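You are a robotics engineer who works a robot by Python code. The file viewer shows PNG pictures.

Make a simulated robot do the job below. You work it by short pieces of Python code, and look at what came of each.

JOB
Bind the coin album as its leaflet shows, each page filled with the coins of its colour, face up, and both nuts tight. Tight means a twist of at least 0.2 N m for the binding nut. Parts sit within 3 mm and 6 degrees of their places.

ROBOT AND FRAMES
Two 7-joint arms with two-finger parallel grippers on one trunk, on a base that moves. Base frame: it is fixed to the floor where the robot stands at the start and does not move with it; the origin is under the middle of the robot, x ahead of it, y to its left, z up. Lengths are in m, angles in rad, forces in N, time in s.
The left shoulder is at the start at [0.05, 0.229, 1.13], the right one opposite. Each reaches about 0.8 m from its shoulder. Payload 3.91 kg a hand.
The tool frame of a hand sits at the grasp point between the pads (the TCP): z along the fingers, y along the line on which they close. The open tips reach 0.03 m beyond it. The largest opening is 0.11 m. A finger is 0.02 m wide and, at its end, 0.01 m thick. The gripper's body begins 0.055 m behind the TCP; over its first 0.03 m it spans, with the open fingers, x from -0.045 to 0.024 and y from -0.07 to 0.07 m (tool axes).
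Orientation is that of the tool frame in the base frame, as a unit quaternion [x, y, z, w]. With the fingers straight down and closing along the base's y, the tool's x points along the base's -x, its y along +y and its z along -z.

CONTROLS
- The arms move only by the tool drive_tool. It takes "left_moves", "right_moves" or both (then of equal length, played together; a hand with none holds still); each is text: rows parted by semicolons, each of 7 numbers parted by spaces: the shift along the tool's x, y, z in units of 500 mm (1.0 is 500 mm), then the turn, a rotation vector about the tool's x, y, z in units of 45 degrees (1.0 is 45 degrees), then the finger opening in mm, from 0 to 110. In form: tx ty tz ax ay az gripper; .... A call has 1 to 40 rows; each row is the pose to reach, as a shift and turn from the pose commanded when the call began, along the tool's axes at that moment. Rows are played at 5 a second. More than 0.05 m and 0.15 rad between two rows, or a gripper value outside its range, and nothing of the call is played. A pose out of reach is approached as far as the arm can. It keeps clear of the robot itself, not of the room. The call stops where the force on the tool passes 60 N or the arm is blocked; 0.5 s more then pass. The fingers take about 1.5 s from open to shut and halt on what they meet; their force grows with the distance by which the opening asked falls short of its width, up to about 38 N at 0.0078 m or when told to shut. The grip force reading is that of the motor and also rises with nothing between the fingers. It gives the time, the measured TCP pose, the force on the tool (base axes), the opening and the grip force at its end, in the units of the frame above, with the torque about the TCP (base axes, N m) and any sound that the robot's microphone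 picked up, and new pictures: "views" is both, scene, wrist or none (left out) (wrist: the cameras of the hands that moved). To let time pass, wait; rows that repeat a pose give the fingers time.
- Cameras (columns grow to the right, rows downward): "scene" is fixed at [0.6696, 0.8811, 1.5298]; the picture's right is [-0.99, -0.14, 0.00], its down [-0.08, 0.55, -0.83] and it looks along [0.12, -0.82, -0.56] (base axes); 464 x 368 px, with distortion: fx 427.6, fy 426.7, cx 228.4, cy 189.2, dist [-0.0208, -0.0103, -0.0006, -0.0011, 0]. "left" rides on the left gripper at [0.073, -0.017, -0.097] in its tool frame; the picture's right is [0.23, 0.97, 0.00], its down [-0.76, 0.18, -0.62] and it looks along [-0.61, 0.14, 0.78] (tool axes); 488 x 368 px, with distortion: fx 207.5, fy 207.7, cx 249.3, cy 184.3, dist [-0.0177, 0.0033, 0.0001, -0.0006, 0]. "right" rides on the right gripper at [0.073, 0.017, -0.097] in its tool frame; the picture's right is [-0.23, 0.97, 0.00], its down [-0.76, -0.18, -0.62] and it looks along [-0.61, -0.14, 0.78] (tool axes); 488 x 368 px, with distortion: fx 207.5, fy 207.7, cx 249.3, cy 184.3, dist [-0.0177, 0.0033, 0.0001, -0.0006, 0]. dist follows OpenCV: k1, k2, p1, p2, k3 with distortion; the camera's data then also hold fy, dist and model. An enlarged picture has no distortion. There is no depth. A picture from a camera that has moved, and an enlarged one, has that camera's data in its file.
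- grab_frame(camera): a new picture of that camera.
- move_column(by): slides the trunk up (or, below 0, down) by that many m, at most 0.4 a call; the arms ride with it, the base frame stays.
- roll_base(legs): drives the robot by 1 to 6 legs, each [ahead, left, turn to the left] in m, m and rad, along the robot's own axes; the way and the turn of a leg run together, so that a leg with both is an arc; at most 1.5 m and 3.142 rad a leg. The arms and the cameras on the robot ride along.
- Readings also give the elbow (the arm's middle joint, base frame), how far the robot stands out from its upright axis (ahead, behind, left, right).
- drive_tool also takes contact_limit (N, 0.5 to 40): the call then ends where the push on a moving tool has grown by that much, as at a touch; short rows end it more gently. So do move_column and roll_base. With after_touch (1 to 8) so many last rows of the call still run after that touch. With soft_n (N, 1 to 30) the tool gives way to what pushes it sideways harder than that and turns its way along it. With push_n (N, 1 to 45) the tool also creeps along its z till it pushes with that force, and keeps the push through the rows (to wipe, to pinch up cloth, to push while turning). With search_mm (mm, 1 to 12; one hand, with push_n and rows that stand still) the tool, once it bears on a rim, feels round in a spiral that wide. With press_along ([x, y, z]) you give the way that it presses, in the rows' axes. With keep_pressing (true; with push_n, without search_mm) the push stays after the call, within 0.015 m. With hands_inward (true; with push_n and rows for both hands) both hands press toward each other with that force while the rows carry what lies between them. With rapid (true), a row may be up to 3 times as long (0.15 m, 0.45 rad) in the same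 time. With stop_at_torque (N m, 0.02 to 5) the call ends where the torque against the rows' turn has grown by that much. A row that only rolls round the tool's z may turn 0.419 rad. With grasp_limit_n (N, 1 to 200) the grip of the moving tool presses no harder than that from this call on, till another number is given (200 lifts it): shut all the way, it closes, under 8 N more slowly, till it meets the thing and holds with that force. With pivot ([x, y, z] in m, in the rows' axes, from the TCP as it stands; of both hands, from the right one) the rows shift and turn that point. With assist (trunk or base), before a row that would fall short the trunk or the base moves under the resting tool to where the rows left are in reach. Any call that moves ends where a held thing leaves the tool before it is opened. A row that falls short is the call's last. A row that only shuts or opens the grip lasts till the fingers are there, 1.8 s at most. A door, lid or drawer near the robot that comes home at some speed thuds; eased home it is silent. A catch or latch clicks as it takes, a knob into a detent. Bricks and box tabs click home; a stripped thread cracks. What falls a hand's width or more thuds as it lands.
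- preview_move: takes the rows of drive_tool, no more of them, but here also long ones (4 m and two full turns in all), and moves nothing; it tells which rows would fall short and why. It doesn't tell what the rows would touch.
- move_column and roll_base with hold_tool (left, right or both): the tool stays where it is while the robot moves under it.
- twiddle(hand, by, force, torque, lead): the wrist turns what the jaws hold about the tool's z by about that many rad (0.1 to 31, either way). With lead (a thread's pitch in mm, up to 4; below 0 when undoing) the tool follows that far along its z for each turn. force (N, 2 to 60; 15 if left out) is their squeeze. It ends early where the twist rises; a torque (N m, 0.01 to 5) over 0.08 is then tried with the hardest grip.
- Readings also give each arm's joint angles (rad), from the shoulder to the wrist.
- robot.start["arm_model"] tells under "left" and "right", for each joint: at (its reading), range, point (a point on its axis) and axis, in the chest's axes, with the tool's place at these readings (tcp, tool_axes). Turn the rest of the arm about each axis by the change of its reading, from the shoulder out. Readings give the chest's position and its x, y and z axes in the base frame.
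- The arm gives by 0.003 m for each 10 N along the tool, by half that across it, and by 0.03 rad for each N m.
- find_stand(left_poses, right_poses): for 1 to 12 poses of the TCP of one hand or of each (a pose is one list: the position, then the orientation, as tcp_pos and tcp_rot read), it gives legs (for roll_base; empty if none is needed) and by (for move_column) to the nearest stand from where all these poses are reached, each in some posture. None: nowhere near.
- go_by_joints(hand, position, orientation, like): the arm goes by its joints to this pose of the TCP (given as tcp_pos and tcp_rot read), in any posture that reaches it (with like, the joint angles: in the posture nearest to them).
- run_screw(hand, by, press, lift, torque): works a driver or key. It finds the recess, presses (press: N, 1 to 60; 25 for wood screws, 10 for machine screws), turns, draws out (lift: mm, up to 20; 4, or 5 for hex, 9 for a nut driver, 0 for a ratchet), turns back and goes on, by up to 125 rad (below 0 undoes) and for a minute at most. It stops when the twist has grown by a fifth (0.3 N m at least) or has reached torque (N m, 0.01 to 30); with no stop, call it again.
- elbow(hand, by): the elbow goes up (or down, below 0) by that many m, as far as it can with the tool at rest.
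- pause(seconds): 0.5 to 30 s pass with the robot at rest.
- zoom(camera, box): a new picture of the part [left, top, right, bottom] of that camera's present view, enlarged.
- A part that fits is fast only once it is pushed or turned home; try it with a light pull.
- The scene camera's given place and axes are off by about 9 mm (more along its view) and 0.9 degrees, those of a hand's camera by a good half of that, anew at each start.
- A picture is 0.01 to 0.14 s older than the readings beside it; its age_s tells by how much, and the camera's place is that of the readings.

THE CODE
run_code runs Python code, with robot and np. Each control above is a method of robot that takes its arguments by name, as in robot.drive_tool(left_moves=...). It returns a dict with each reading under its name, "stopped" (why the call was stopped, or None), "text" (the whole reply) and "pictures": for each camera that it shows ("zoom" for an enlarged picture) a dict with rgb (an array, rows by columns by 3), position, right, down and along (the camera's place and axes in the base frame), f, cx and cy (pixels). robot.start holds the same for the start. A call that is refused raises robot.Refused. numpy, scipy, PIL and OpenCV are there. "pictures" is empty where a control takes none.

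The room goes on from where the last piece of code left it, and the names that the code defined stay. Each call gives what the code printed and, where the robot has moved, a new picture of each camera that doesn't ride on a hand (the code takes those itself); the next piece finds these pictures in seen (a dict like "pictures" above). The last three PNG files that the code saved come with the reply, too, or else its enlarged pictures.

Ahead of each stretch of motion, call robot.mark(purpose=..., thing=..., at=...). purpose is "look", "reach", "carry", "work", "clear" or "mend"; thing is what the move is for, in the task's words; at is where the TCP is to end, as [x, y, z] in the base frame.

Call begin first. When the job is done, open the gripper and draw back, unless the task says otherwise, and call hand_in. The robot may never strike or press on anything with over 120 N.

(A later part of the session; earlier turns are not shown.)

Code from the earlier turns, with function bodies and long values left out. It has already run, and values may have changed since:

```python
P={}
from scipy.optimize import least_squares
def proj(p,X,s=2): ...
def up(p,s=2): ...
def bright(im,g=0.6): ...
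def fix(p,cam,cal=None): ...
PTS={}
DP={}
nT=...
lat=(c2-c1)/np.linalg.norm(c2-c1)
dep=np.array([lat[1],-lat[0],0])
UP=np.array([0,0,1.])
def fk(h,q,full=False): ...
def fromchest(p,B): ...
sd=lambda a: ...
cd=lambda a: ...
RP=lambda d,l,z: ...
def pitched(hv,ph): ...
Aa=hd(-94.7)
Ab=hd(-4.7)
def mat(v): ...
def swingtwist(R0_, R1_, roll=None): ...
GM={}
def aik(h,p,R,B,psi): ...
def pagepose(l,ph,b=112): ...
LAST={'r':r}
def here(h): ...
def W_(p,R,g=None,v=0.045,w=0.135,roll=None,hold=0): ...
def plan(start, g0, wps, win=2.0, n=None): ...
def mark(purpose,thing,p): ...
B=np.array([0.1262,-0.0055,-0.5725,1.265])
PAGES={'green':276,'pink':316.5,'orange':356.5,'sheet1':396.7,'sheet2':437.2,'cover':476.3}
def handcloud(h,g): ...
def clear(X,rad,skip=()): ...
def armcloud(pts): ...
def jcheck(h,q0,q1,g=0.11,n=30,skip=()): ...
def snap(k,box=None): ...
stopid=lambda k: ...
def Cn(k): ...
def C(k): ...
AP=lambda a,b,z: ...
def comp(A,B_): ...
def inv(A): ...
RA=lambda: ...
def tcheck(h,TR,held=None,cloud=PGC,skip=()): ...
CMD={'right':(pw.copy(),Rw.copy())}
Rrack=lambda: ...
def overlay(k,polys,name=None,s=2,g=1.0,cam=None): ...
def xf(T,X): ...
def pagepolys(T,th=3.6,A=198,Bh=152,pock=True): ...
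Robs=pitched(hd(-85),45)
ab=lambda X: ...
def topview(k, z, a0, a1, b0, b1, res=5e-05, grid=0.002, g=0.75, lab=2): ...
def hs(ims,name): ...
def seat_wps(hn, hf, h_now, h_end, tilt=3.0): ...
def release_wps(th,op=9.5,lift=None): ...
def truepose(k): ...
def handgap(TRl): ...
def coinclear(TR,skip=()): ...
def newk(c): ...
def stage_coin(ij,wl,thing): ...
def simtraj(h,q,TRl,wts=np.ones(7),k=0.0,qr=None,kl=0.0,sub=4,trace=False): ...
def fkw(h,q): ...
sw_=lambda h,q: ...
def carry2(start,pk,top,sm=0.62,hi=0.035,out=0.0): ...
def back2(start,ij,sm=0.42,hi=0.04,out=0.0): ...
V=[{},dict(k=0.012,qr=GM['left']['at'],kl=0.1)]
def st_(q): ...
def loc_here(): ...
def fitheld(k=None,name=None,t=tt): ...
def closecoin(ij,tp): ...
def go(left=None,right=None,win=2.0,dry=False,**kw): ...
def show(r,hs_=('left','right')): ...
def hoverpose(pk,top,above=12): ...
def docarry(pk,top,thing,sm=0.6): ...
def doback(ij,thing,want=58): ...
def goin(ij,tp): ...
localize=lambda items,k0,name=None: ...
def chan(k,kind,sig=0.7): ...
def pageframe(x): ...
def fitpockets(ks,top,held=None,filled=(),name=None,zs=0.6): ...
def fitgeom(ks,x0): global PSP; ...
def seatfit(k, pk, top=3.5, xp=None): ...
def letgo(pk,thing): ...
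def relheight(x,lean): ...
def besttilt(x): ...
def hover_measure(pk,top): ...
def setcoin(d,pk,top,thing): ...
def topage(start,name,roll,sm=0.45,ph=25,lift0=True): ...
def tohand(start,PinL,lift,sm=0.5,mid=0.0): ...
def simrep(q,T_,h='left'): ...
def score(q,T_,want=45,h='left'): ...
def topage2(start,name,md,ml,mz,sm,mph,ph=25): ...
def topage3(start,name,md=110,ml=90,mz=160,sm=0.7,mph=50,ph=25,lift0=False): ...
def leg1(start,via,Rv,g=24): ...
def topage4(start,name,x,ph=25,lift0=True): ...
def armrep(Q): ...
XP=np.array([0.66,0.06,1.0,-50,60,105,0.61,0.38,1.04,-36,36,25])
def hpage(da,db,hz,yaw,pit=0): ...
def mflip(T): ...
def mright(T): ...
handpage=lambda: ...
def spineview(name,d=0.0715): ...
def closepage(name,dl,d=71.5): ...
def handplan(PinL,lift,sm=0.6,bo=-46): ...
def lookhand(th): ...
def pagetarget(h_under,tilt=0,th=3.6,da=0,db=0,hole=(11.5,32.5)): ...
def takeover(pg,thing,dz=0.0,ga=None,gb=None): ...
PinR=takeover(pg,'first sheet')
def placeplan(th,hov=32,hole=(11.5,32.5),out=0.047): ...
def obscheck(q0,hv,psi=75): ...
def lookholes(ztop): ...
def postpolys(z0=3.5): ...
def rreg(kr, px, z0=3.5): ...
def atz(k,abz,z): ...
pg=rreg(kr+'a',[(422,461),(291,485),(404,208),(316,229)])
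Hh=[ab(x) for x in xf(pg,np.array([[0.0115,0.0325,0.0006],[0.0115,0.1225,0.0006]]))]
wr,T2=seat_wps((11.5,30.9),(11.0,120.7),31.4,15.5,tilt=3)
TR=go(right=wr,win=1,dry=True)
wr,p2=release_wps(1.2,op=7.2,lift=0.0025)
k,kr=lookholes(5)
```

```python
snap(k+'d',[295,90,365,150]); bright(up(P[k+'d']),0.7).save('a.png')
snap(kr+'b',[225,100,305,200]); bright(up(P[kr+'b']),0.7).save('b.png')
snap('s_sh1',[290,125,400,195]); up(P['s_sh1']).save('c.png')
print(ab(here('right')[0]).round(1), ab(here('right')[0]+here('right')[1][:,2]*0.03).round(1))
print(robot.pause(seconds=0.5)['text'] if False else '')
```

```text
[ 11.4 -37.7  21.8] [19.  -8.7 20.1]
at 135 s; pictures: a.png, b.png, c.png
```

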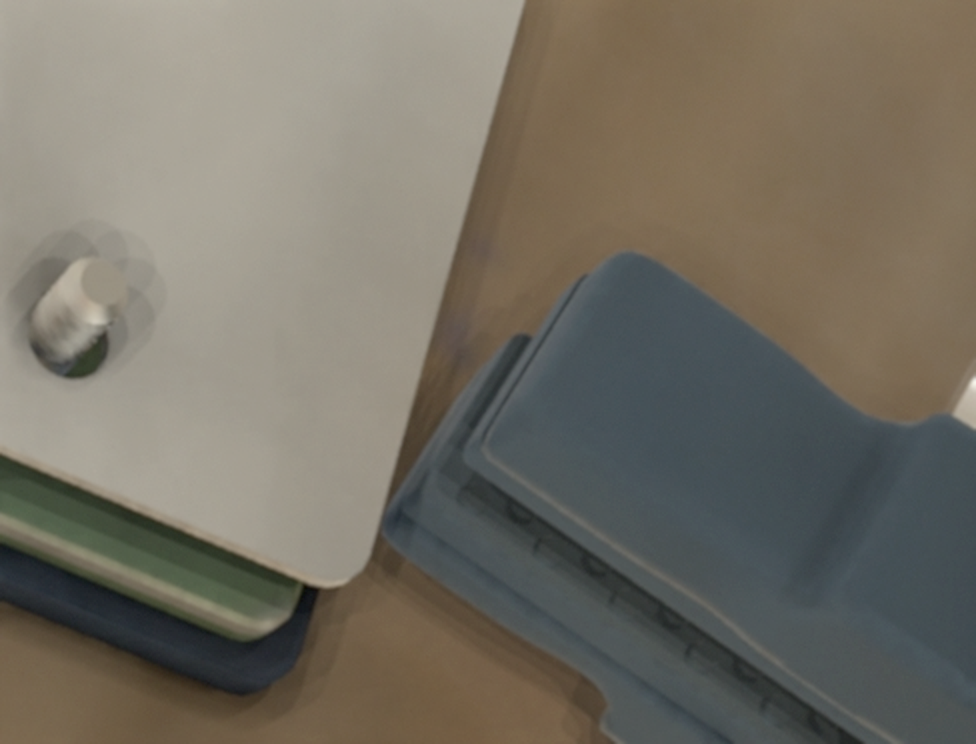

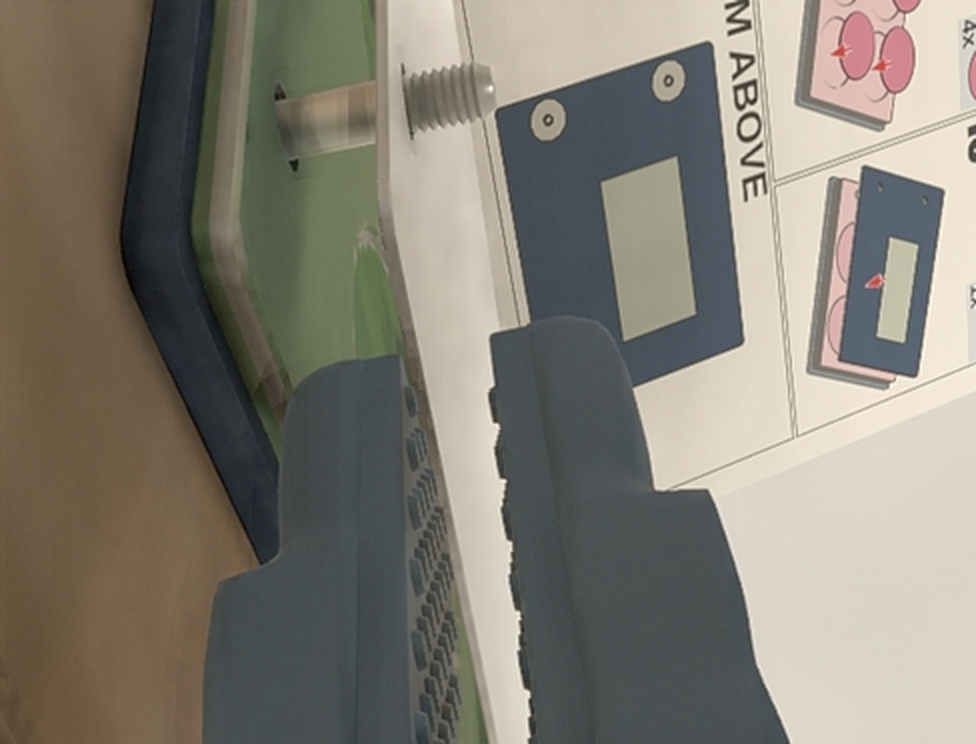

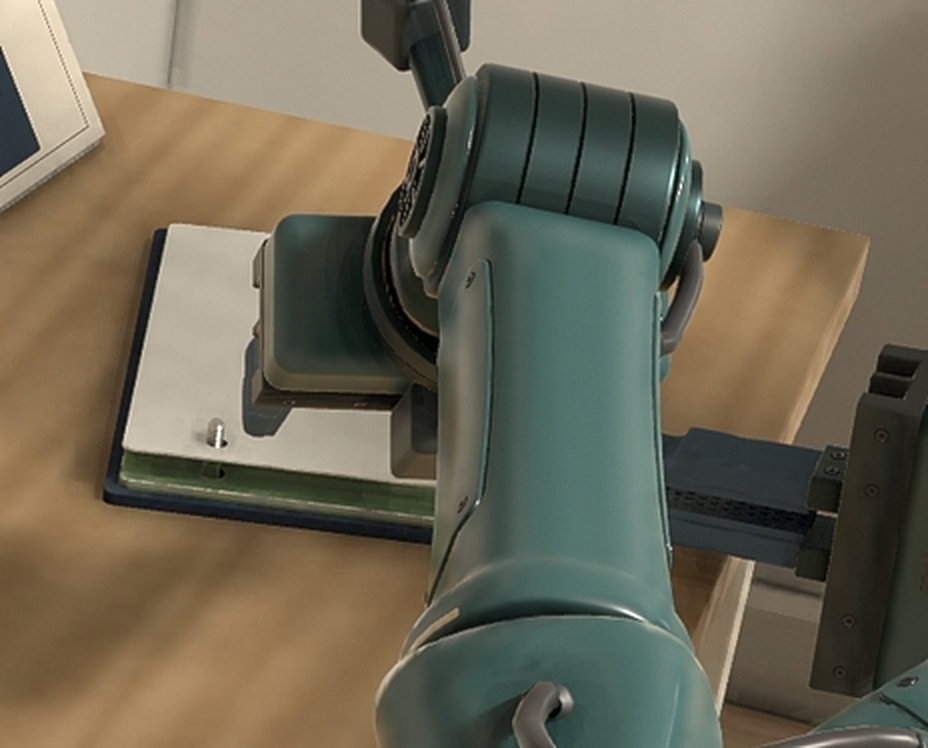

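```python
print(RA().T@Robs)
def presspose(z,a=13,b=75.7,R=None):
    R=Robs if R is None else R
    return AP(a,b,z)-R@np.array([-0.0085,0,0.03]),R
Rp=pitched(Aa*cd(8)+Ab*sd(8)*-1,50); print(RA().T@Rp)
Rp=Robs
pp,_=presspose(24)
wl=[W_(pp-Aa*0.015+UP*0.015,Rp,24,v=0.035),W_(pp,Rp,24,v=0.015)]
TR=go(left=wl,dry=True); tcheck('left',TR['left']); print(handgap(TR['left'])); simrep(LAST['r']['left_joint angles'],TR['left'])
hc=handcloud('left',0.024); X=np.array([ab(x) for x in presspose(4.7)[0]+hc@Rp.T]); print(X[np.argsort(X[:,2])[:8]].round(1))
for t in ('post_near_top','post_far_top'): print(np.linalg.norm(X-ab(PTS[t]),axis=1).min())
```

```text
[[ 0.6971  0.1672  0.6971]
 [ 0.1182 -0.9859  0.1182]
 [ 0.7071  0.     -0.7071]]
[[ 0.7586 -0.1392  0.6365]
 [-0.1066 -0.9903 -0.0895]
 [ 0.6428 -0.     -0.766 ]]
7 rows; every row is in reach
left hand (0.03, 'table', 6) wrist (0.105, 'table', 6)
56
    swivel 64 marg 0.27(j4) q2max 1.03 q6min 0.94 [ 0.79  0.72 -1.07  1.98 -2.25  0.95  0.2 ]
    swivel 64 marg 0.27(j4) q2max 1.03 q6min 0.94 [ 0.78  0.72 -1.05  1.98 -2.25  0.95  0.19]
[[ 8.6 87.1  5.1]
 [ 6.9 97.   5.1]
 [14.2 53.6  5.1]
 [12.6 63.5  5.1]
 [ 5.2 52.1 14.2]
 [ 3.5 61.9 14.2]
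 [-2.2 95.4 14.2]
 [-0.5 85.6 14.2]]
21.00948864263976
23.26388445373522
at 135 s; pictures: scene
```

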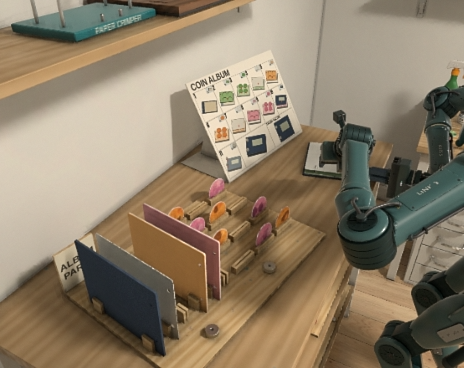

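```python
pp,_=presspose(24,a=15); pe,_=presspose(4.7,a=15)
mark('work','grey sheet (push it down the posts)',pe)
wl=[W_(pp-Aa*0.015+UP*0.015,Rp,24,v=0.035),W_(pp,Rp,24,v=0.015)]
r=go(left=wl)
r=go(left=[W_(pe,Rp,24,v=0.005)],win=0,contact_limit=3)
kr=newk('r'); snap(kr+'a',[195,20,330,200]); bright(up(P[kr+'a']),0.75).save('a.png')
k=newk('l'); snap(k); up(P[k]).save('b.png')
```

```text
t 137.0 stopped None chest z 1.1796
  left [0.5543, -0.2112, 0.9159] F [-0.3, 0.6, 1.1] T [0.01, 0.01, 0.03] w 0.024 gf 0.1 q [0.782, 0.716, -1.061, 1.979, -2.257, 0.951, 0.194] swivel 64
  left rows 7, miss mm [ 2.  -0.1 -0.4] deg [-0.1   0.15  0.18]
t 138.6 stopped stopped in row 4 (left hand): the force on the tool changed by as much as was asked; the commanded pose now lies on the row's line, as far along as the tool got chest z 1.1796
  left [0.5551, -0.2104, 0.8987] F [-0.2, 0.2, 1.6] T [0.0, -0.01, -0.01] w 0.024 gf 0.1 q [0.752, 0.709, -1.072, 1.953, -2.281, 0.915, 0.18] swivel 64
  NOTE ["stopped in row 4 (left hand): the force on the tool changed by as much as was asked; the commanded pose now lies on the row's line, as far along as the tool got"]
  left rows 4, miss mm [1.8 0.1 3. ] deg [-0.18  0.21  0.11]
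  CMD reset to measured
at 139 s; pictures: scene, a.png, b.png
```

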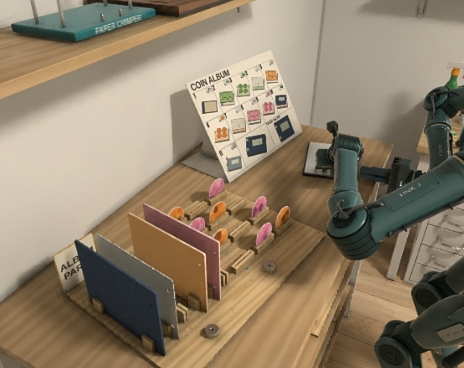

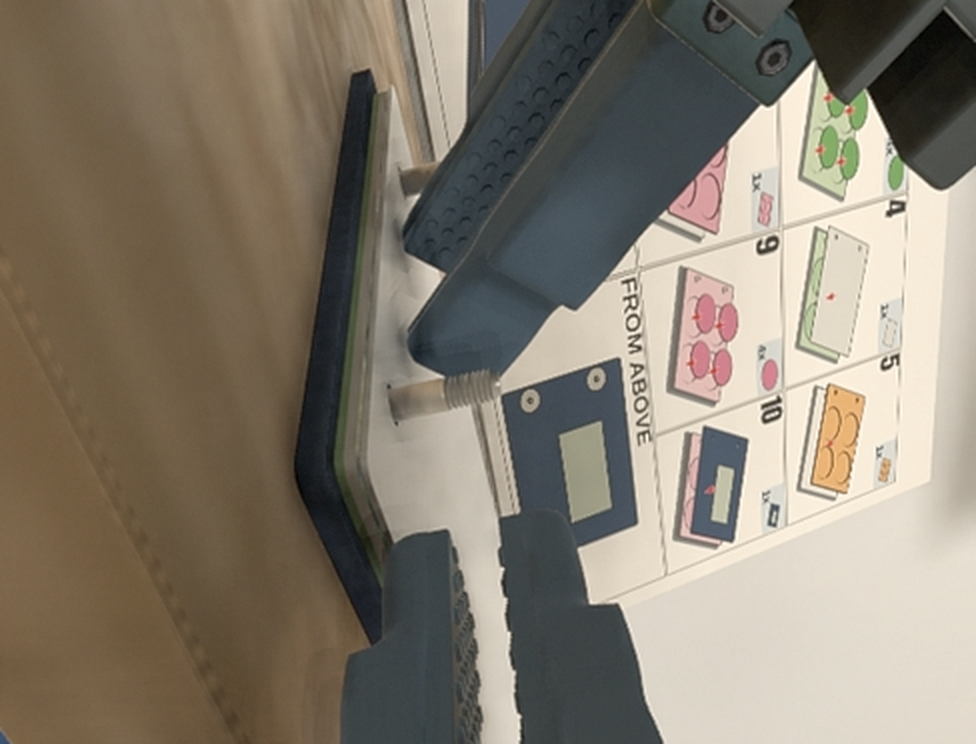

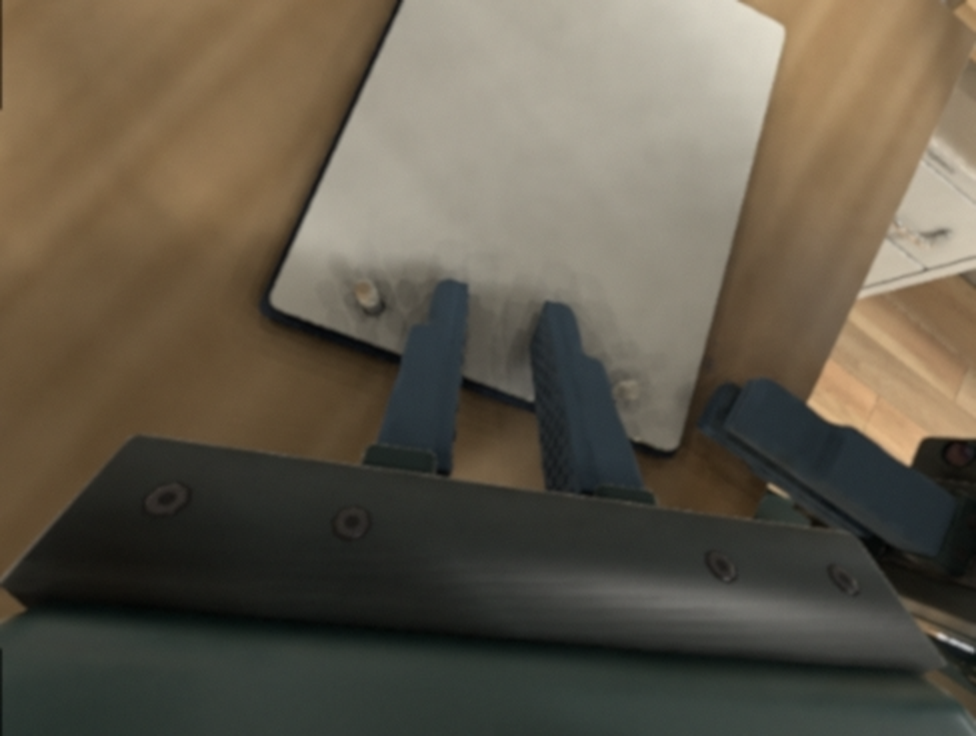

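```python
print(PAGES)
def pagereach(name,x=None,lift0=True,g=24):
    x=XP if x is None else x
    wl=topage4(CMD['left'],name,x,ph=10,lift0=lift0)[:-1]
    for w in wl: w['g']=24
    TR=go(left=wl,dry=True); tcheck('left',TR['left']); print('gap',handgap(TR['left']),coinclear(TR['left'])); simrep(LAST['r']['left_joint angles'],TR['left'])
    return wl,TR
wl,TR=pagereach('orange')
print([ (w['p'].round(3).tolist()) for w in wl])
p,R=pagepose(PAGES['orange'],10,115); pre=p-R[:,2]*0.062
for psi in (45,58,70,85,100,115,130):
    s=aik('left',pre,R,B,psi); print(psi,[None if q is None else np.round(q,2).tolist() for q in s])
```

```text
{'pink': 319, 'orange': 358.7, 'sheet2': 440, 'cover': 479.5}
31 rows; every row is in reach
left hand (0.019, 'table', 0) wrist (0.094, 'table', 0)
gap 56 (np.float64(0.0574), (0, 0), 'box', 0, 'row', 19.0)
    swivel 128 marg 0.21(j4) q2max 2.15 q6min 0.07 [ 1.12  2.   -1.88  1.61 -2.07 -0.66  0.52]
    swivel 131 marg 0.21(j4) q2max 2.15 q6min 0.07 [ 1.03  1.99 -1.84  1.61 -2.02 -0.7   0.49]
[[0.556, -0.21, 0.919], [0.556, -0.21, 0.954], [0.645, -0.153, 1.0], [0.699, 0.166, 1.04], [0.722, 0.34, 1.009], [0.756, 0.372, 0.994]]
45 [[-0.5, 0.63, 1.08, 1.61, -1.32, 0.83, -1.03], [-0.5, 0.63, 1.08, 1.61, 1.83, -0.83, 2.11]]
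58 [[-0.68, 0.71, 1.03, 1.61, -1.1, 0.68, -1.12], [-0.68, 0.71, 1.03, 1.61, 2.04, -0.68, 2.02]]
70 [[-0.85, 0.78, 1.0, 1.61, -0.83, 0.55, -1.27], [-0.85, 0.78, 1.0, 1.61, 2.31, -0.55, 1.87]]
85 [[-1.08, 0.89, 0.99, 1.61, -0.36, 0.44, -1.6], [-1.08, 0.89, 0.99, 1.61, 2.78, -0.44, 1.54]]
100 [[-1.35, 0.99, 1.02, 1.61, 0.23, 0.43, -2.06], [-1.35, 0.99, 1.02, 1.61, -2.91, -0.43, 1.08]]
115 [[-1.66, 1.08, 1.1, 1.61, 0.74, 0.52, -2.43], [-1.66, 1.08, 1.1, 1.61, -2.4, -0.52, 0.71]]
130 [[-2.05, 1.15, 1.27, 1.61, 1.09, 0.67, -2.64], [-2.05, 1.15, 1.27, 1.61, -2.05, -0.67, 0.51]]
at 139 s; pictures: scene
```

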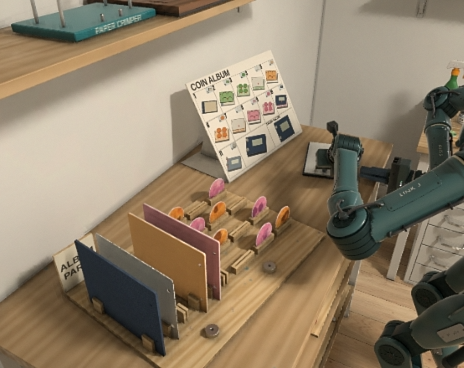

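```python
p0,R0_=CMD['left']; qn=np.array(LAST['r']['left_joint angles'])
for lift in (0.03,0.06,0.1):
    q0=simtraj('left',qn,plan(CMD['left'],24,[W_(p0+UP*lift,R0_)]),sub=2)
    for psi in (45,58,70):
        q1=aik('left',pre,R,B,psi)[0]; print(lift,psi,end=' '); jcheck('left',q0,q1,g=0.024)
PinLx=comp(inv(pagepose(PAGES['orange'],10,114)),(RP(71.5,PAGES['orange'],0.3),Rrack()))
wl_=tohand(pagepose(PAGES['orange'],10,114),PinLx,0.198,0.6); T_=plan(pagepose(PAGES['orange'],10,114),2,wl_); print(len(T_))
for psi in (45,58,70):
    q1=aik('left',*pagepose(PAGES['orange'],10,114),B,psi)[0]; print(psi,q1.round(2)); simrep(q1,T_)
qf=simtraj('left',qn,plan(CMD['left'],24,wl+[W_(*pagepose(PAGES['orange'],10,114))]),sub=2); print(qf.round(2)); simrep(qf,T_)
```

```text
0.03 45 left hand (0.0, (1, 0), np.float64(0.47)) arm (0.024, (0, 1), np.float64(0.6)) dev 0.113 len 0.68
0.03 58 left hand (0.0, (0, 0), np.float64(0.5)) arm (0.004, (0, 0), np.float64(0.53)) dev 0.098 len 0.67
0.03 70 left hand (0.0, (0, 0), np.float64(0.4)) arm (-0.006, (0, 0), np.float64(0.47)) dev 0.090 len 0.66
0.06 45 left hand (0.0, 'pink', np.float64(0.93)) arm (0.035, (0, 1), np.float64(0.63)) dev 0.113 len 0.68
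0.06 58 left hand (0.0, (0, 0), np.float64(0.6)) arm (0.016, (0, 1), np.float64(0.57)) dev 0.099 len 0.66
0.06 70 left hand (0.0, (0, 0), np.float64(0.43)) arm (0.005, (0, 0), np.float64(0.5)) dev 0.091 len 0.65
0.1 45 left hand (0.0, 'pink', np.float64(0.93)) arm (0.048, (0, 1), np.float64(0.67)) dev 0.113 len 0.68
0.1 58 left hand (0.0, (0, 1), np.float64(0.67)) arm (0.03, (0, 1), np.float64(0.6)) dev 0.101 len 0.67
0.1 70 left hand (0.0, (0, 0), np.float64(0.53)) arm (0.018, (0, 1), np.float64(0.57)) dev 0.094 len 0.65
23
45 [-0.36  0.72  0.9   1.49 -1.35  0.73 -1.04]
    swivel 63 marg 0.40(j4) q2max 1.13 q6min 0.34 [ 0.28  0.96 -0.45  2.02 -0.99  0.38  0.44]
    swivel 43 marg 0.40(j4) q2max 0.98 q6min 0.65 [ 0.15  0.68 -0.16  2.02 -1.37  0.66  0.67]
58 [-0.52  0.82  0.84  1.49 -1.11  0.59 -1.12]
    swivel 75 marg 0.26(j1) q2max 1.32 q6min 0.23 [ 0.46  1.1  -0.72  2.02 -0.48  0.26  0.02]
    swivel 65 marg 0.39(j1) q2max 1.15 q6min 0.33 [ 0.3   0.99 -0.48  2.02 -0.93  0.35  0.4 ]
70 [-0.68  0.92  0.81  1.49 -0.82  0.47 -1.29]
    swivel 81 marg 0.00(j1) q2max 1.43 q6min 0.21 [ 0.6   1.16 -0.9   2.02 -0.1   0.23 -0.32]
    swivel 74 marg 0.07(j1) q2max 1.29 q6min 0.25 [ 0.43  1.09 -0.68  2.02 -0.57  0.27  0.09]
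[ 1.16  1.83 -1.86  1.49 -2.02 -0.59  0.5 ]
    swivel 86 marg 0.00(j5) q2max 2.18 q6min 0.22 [ 0.78  1.2  -1.11  2.02 -2.86 -0.24  2.48]
    swivel 88 marg 0.00(j5) q2max 2.19 q6min 0.22 [ 0.83  1.21 -1.18  2.02 -2.76 -0.25  2.39]
at 139 s; pictures: none, as the robot has not moved
```

```python
import time
def reach5(start,name,x,lift=0.035):
    p0,R0_=start; p,R=pagepose(PAGES[name],10,115); pre=p-R[:,2]*0.062
    f,_,_=swingtwist(R0_,R); e=pre-dep*0.015-lat*0.045+UP*0.015
    a=p0+UP*lift; ws=[W_(a,R0_,24,v=0.03)] if lift>0 else []
    for s,xx in ((0.33,x[:5]),(0.68,x[5:])):
        m=a+(e-a)*s+nT*xx[0]*0.1+UP*xx[1]*0.1
        ws.append(W_(m,mat(np.array(xx[2:5])*0.6)@f(s),24,w=0.145))
    return ws+[W_(e,pitched(dep,13),24,w=0.145),W_(pre,R,24)]
def score5(x,start,q,name,lift,verbose=False):
    wl=reach5(start,name,x,lift); T_=plan(start,24,wl); Q=simtraj('left',q,T_,sub=1,trace=True,**V[1]); rg=GM['left']['rg']
    mg=np.minimum(Q-rg[:,0],rg[:,1]-Q).min(); q6=np.abs(Q[:,5]).min(); sw=sw_('left',Q[-1])
    cl=min(clear(np.array([p+R[:,2]*0.03,p,p-R[:,2]*0.06]),0.03)[0] for p,R,g in T_[3:-3]); cw=min(clear(np.array([p-R[:,2]*s for s in(0.09,0.14,0.19)]),0.07)[0] for p,R,g in T_[3:-3])
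    jl=np.abs(np.diff(Q,axis=0)).sum()
    sc=len(T_)+0.12*max(0,sw-70)+60*max(0,0.2-mg)+30*max(0,0.3-q6)+500*max(0,0.025-cl)+500*max(0,0.02-cw)+0.4*jl
    if verbose: print('rows',len(T_),'sw %.0f mg %.2f q6 %.2f cl %.3f cw %.3f jl %.1f'%(sw,mg,q6,cl,cw,jl),Q[-1].round(2))
    return sc
def opt5(name,lift,x0,T=25,seed=0):
    rs=np.random.RandomState(seed); q=LAST['r']['left_joint angles']; st=CMD['left']; b=np.array(x0,float); sb=score5(b,st,q,name,lift,True); t0=time.time(); n=0
    while time.time()-t0<T:
        s=rs.choice([0.15,0.4,0.8]); x=b+rs.randn(10)*s*(rs.rand(10)<0.5); sc=score5(x,st,q,name,lift); n+=1
        if sc<sb: b,sb=x,sc
    print(n,round(sb,1),b.round(2)); score5(b,st,q,name,lift,True); return b
X5=opt5('orange',0.035,[0,0.6,0,0,0,0,0.5,0,0,0],T=40)
```

```text
rows 18 sw 110 mg 0.00 q6 0.02 cl 0.024 cw 0.086 jl 9.9 [ 1.6   2.09 -2.08  1.61 -2.56 -0.48  0.82]
548 23.5 [-0.15  0.47  0.29  0.18 -0.78 -0.52  0.21  0.12  0.41 -0.29]
rows 18 sw 82 mg 0.20 q6 0.31 cl 0.034 cw 0.082 jl 10.2 [ 2.11  2.28 -2.16  1.61 -0.47  0.46 -1.52]
at 139 s; pictures: none, as the robot has not moved
```

```python
def chk5(name,x,lift):
    wl=reach5(CMD['left'],name,x,lift); TR=go(left=wl,dry=True); tcheck('left',TR['left'][2:]); print('gap',handgap(TR['left']),coinclear(TR['left'])); qs=simrep(LAST['r']['left_joint angles'],TR['left'])
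    print([(a[0].round(3).tolist()) for a in TR['left'][::2]])
    g=pagepose(PAGES[name],10,114); PinLx=comp(inv(g),(RP(71.5,PAGES[name],0.3),Rrack())); T_=plan(g,2,tohand(g,PinLx,0.198,0.6))
    for q in qs[:1]:
        qf=simtraj('left',q,plan((wl[-1]['p'],wl[-1]['R']),24,[W_(*g)]),sub=2); print('grasp',qf.round(2)); simrep(qf,T_)
    Q=simtraj('left',LAST['r']['left_joint angles'],TR['left'],sub=2,trace=True); print('arm',min((clear(armcloud(fromchest(fk('left',q,True)[2],B)),0.06) for q in Q),key=lambda t:t[0]),'max step',np.abs(np.diff(Q,axis=0)).max(0).round(2))
    return wl
wl=chk5('orange',X5,0.035)
```

```text
18 rows; every row is in reach
left hand (0.03, 'orange', 15) wrist (0.11, 'table', 15)
gap 56 (np.float64(0.0672), (0, 0), 'box', 1, 'row', 8.0)
    swivel 81 marg 0.20(j4) q2max 2.31 q6min 0.31 [ 2.12  2.28 -2.16  1.61 -0.5   0.47 -1.5 ]
    swivel 80 marg 0.20(j4) q2max 2.31 q6min 0.32 [ 2.13  2.28 -2.15  1.61 -0.5   0.47 -1.5 ]
[[0.556, -0.21, 0.907], [0.564, -0.176, 0.946], [0.582, -0.095, 0.978], [0.598, -0.013, 1.003], [0.608, 0.072, 1.005], [0.618, 0.156, 1.005], [0.654, 0.233, 1.007], [0.701, 0.307, 1.008], [0.748, 0.364, 0.997]]
grasp [ 2.31  2.14 -2.35  1.49 -0.48  0.39 -1.52]
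    swivel 109 marg 0.24(j3) q2max 2.14 q6min 0.30 [ 1.69  1.17 -2.19  2.02  1.18  0.48 -1.4 ]
    swivel 107 marg 0.24(j3) q2max 2.14 q6min 0.30 [ 1.64  1.19 -2.13  2.02  1.15  0.46 -1.37]
arm (0.093, 'table') max step [0.2  0.22 0.23 0.14 0.21 0.19 0.21]
at 139 s; pictures: scene
```

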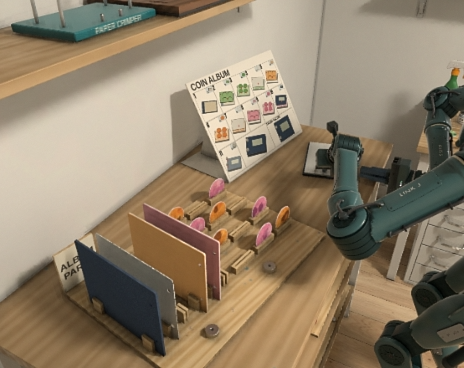

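```python
mark('reach','orange page',pagepose(PAGES['orange'],10,114)[0])
r=go(left=wl); k=spineview('orange')
kr=newk('r'); snap(kr+'a',[195,20,330,200]); bright(up(P[kr+'a']),0.75).save('c.png')
```

```text
t 142.7 stopped None chest z 1.1798
  left [0.7538, 0.3726, 0.9949] F [-0.2, 0.2, -0.3] T [0.0, 0.03, 0.0] w 0.024 gf 0.0 q [2.128, 2.293, -2.152, 1.616, -0.508, 0.469, -1.504] swivel 80
  left rows 18, miss mm [0.4 1.7 0.4] deg [ 0.08 -0.45 -0.02]
hand [ 10.5 360.4 126.2] cmd [ 10.9 358.7 125.8]
at 143 s; pictures: scene, a.png, b.png, c.png
```

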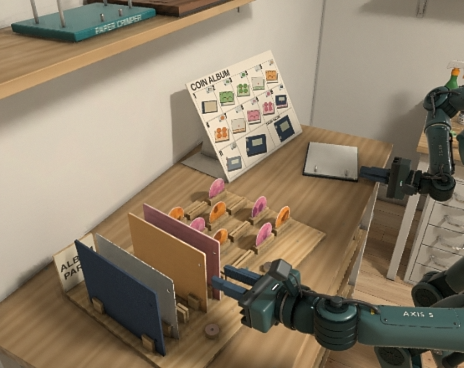

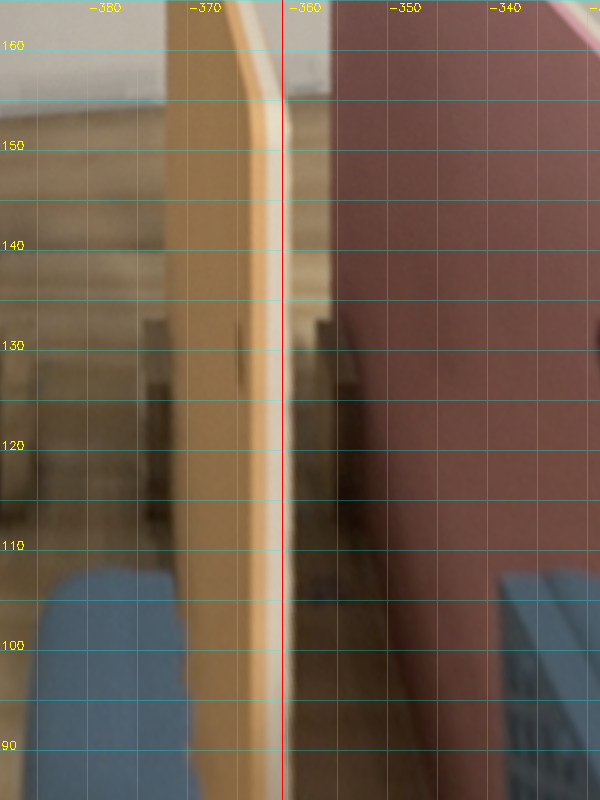

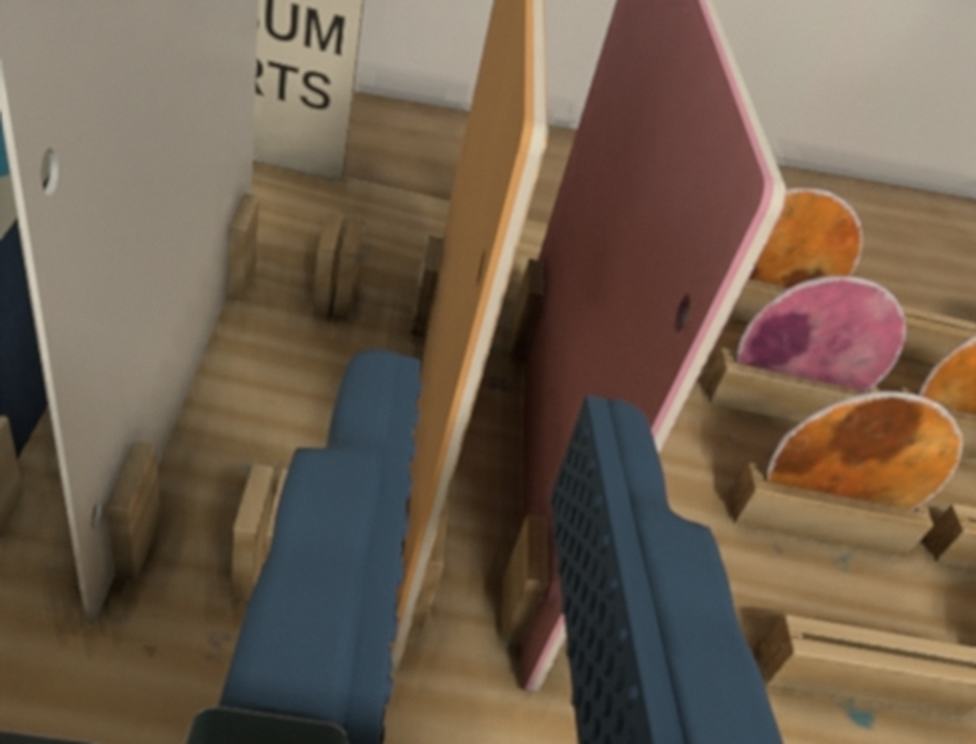

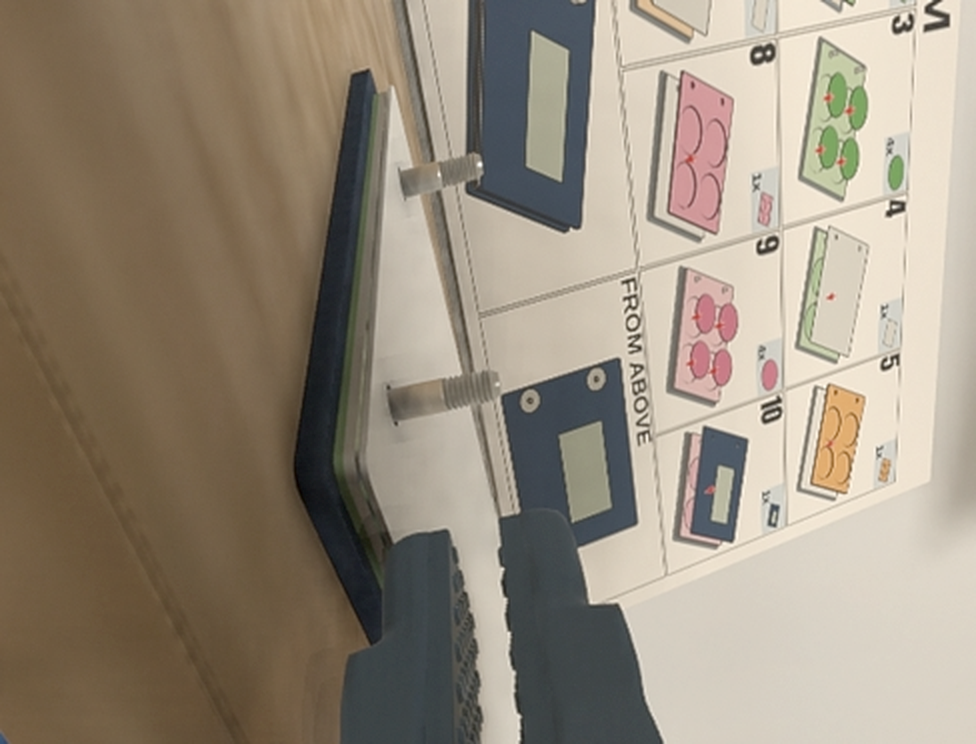

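```python
p,R=pagepose(359.8,10,114)
r=go(left=[W_(p,R,24,v=0.02)],win=1.5); k=spineview('orange')
```

```text
t 143.9 stopped None chest z 1.1798
  left [0.8095, 0.3431, 0.9826] F [0.0, 0.6, 0.1] T [0.0, 0.02, 0.01] w 0.024 gf 0.0 q [2.316, 2.15, -2.347, 1.491, -0.482, 0.398, -1.532] swivel 79
  left rows 5, miss mm [-1.1  0.1 -1.4] deg [ 0.17 -0.32 -0.09]
hand [ 71.  359.4 112.6] cmd [ 72.  359.8 114. ]
at 144 s; pictures: scene, a.png, b.png
```

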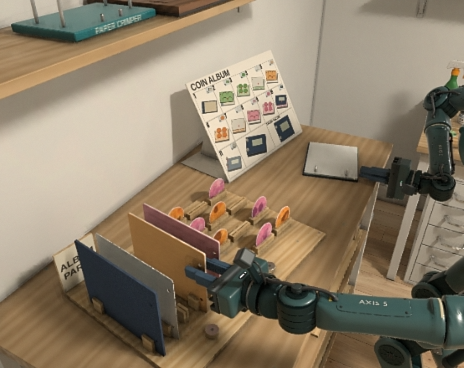

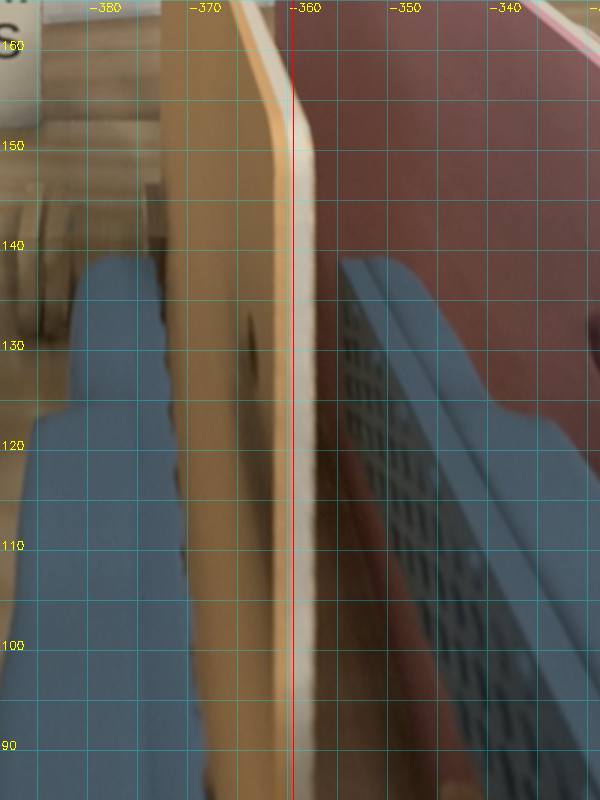

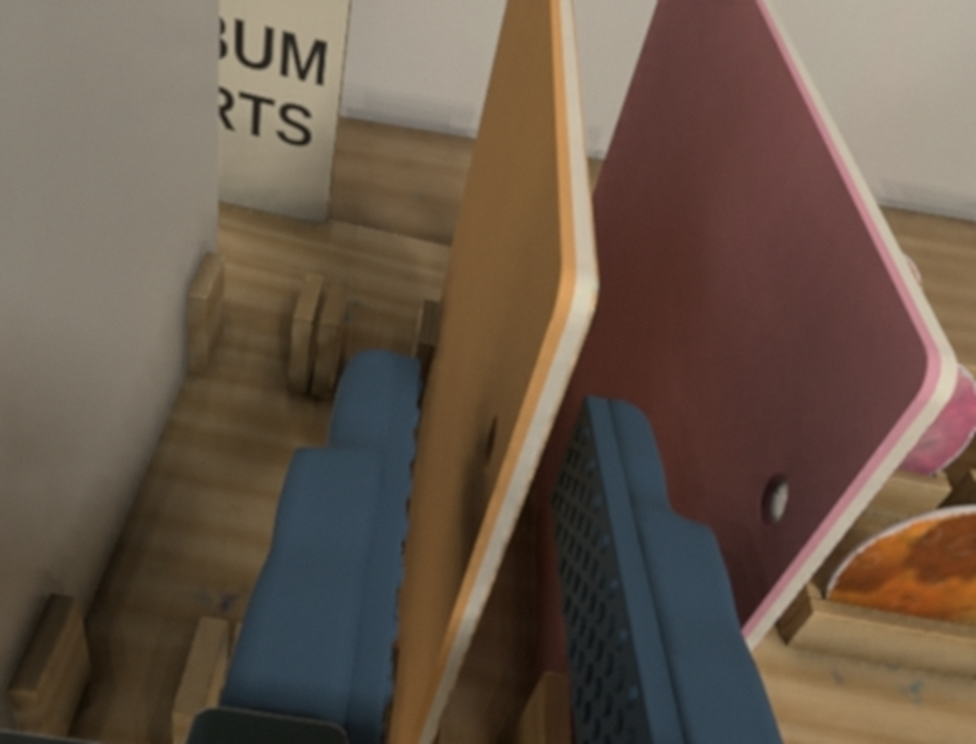

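```python
PinL=closepage('orange',0.0)
wl,wr=handplan(PinL,0.198)
```

```text
t 145.1 stopped None chest z 1.1798
  left [0.8093, 0.3432, 0.9826] F [0.4, -0.6, -0.4] T [0.04, 0.03, -0.05] w 0.004 gf 38.0 q [2.314, 2.15, -2.347, 1.492, -0.482, 0.398, -1.531] swivel 79
[ 70.7 359.3 112.6]
23 rows; every row is in reach
left hand (0.021, 'pink', 0) wrist (0.08, (0, 0), 22)
  held [(6, 'board'), (19, 'board'), (38, 'pink'), (38, 'pink'), (38, 'pink'), (37, 'pink'), (33, 'pink'), (35, 'pink'), (63, 'pink'), (103, 'pink'), (126, 'shelf'), (128, (0, 1)), (131, (0, 0)), (134, (0, 0)), (138, (0, 0)), (148, (0, 0)), (149, 'leaflet'), (140, 'leaflet'), (132, 'leaflet'), (125, 'leaflet'), (123, 'leaflet'), (125, 'leaflet'), (127, 'leaflet')]
right hand (0.01, 'table', 0) wrist (0.074, 'table', 0)
    swivel 109 marg 0.24(j3) q2max 2.14 q6min 0.30 [ 1.7   1.17 -2.21  2.03  1.19  0.49 -1.4 ]
    swivel 107 marg 0.24(j3) q2max 2.13 q6min 0.30 [ 1.65  1.19 -2.14  2.03  1.15  0.46 -1.38]
    swivel 96 marg 0.13(j7) q2max 0.30 q6min 1.62 [ 1.44  0.3  -2.06  2.36 -0.46 -1.62 -2.87]
    swivel 94 marg 0.09(j7) q2max 0.33 q6min 1.61 [ 1.41  0.32 -2.03  2.36 -0.48 -1.61 -2.91]
page-right [203, 159, 118, 82, 51, 32, 23, 22]
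at 145 s; pictures: scene
```

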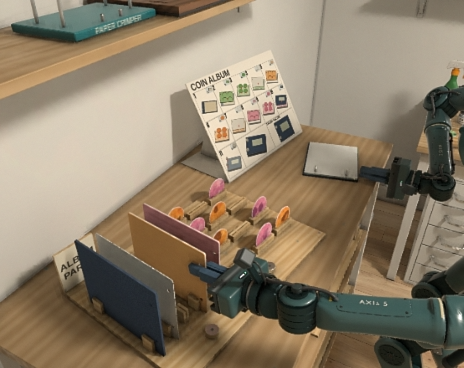

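```python
mark('carry','orange page',wl[-1]['p']); r=go(left=wl,right=wr)
pg,k=lookhand(4.0)
```

```text
t 150.2 stopped None chest z 1.1791
  left [0.6106, -0.1299, 1.0434] F [0.3, 1.4, -0.4] T [0.06, -0.03, 0.02] w 0.004 gf 38.0 q [1.613, 1.196, -2.093, 2.035, 1.141, 0.438, -1.386] swivel 106
  right [0.4604, -0.1703, 1.0451] F [0.1, 0.3, -0.6] T [-0.02, 0.01, 0.0] w 0.0255 gf 0.1 q [1.443, 0.297, -2.047, 2.354, -0.44, -1.623, -2.885] swivel 96
  left rows 23, miss mm [ 1.1  0.6 -0.9] deg [ 0.44 -0.41  0.03]
  right rows 23, miss mm [2.3 1.9 0.6] deg [-0.4   0.4  -0.25]
right tcp in page [  9.9 -44.6   2.9] page vs plan [ 1.2  0.6 -1.9] [ 0.4 -0.4  0. ]
at 150 s; pictures: scene, a.png, b.png
```

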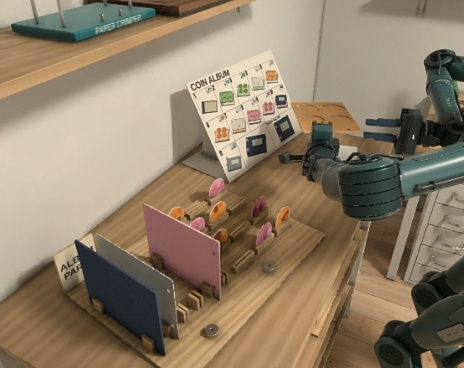

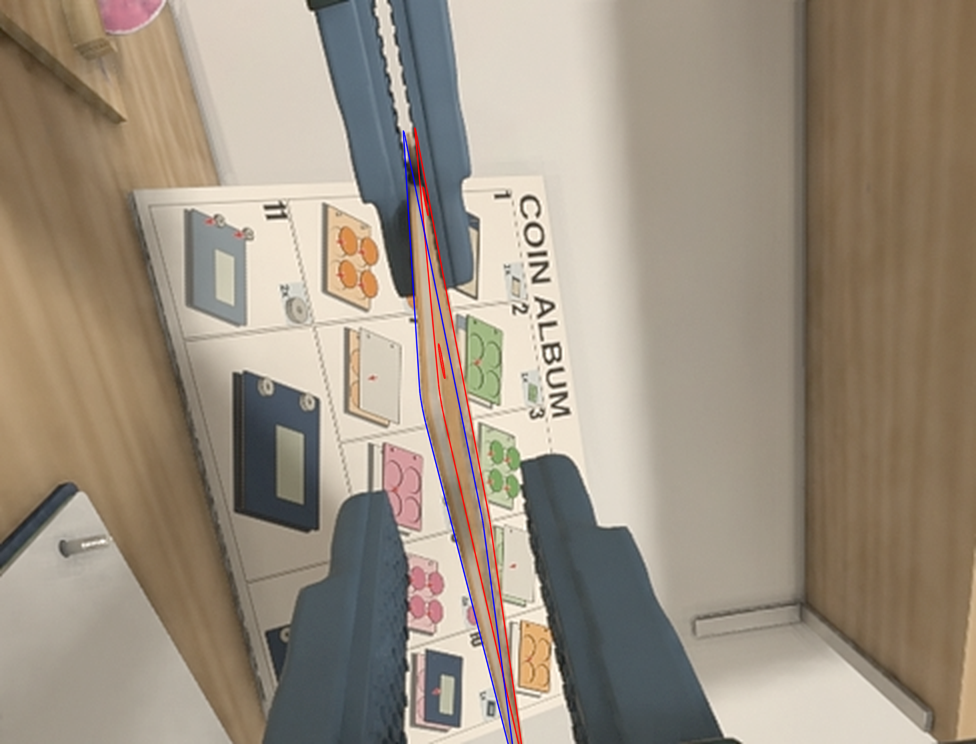

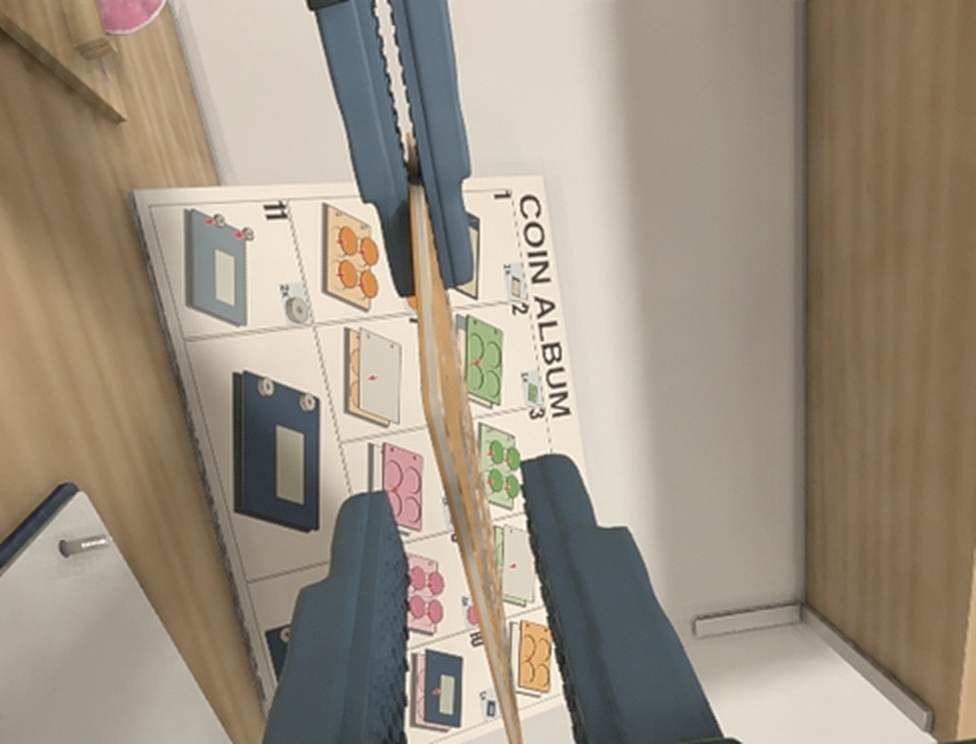

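```python
PinR=takeover(pg,'orange page',dz=-1.8)
print((comp(inv(comp(here('left'),PinL)),here('right'))[0]*1000).round(1))
```

```text
t 151.5 stopped None chest z 1.1835
  right [0.4947, -0.1741, 1.0423] F [-0.3, 0.0, 0.2] T [0.0, 0.01, 0.0] w 0.0231 gf 0.0 q [1.52, 0.244, -2.082, 2.238, -0.38, -1.553, -2.779] swivel 102
  right rows 4, miss mm [ 1.3 -1.1  0.6] deg [-0.39  0.43 -0.26]
[ 20.1 -12.5   0.6]
at 151 s; pictures: scene, b.png, a.png
```

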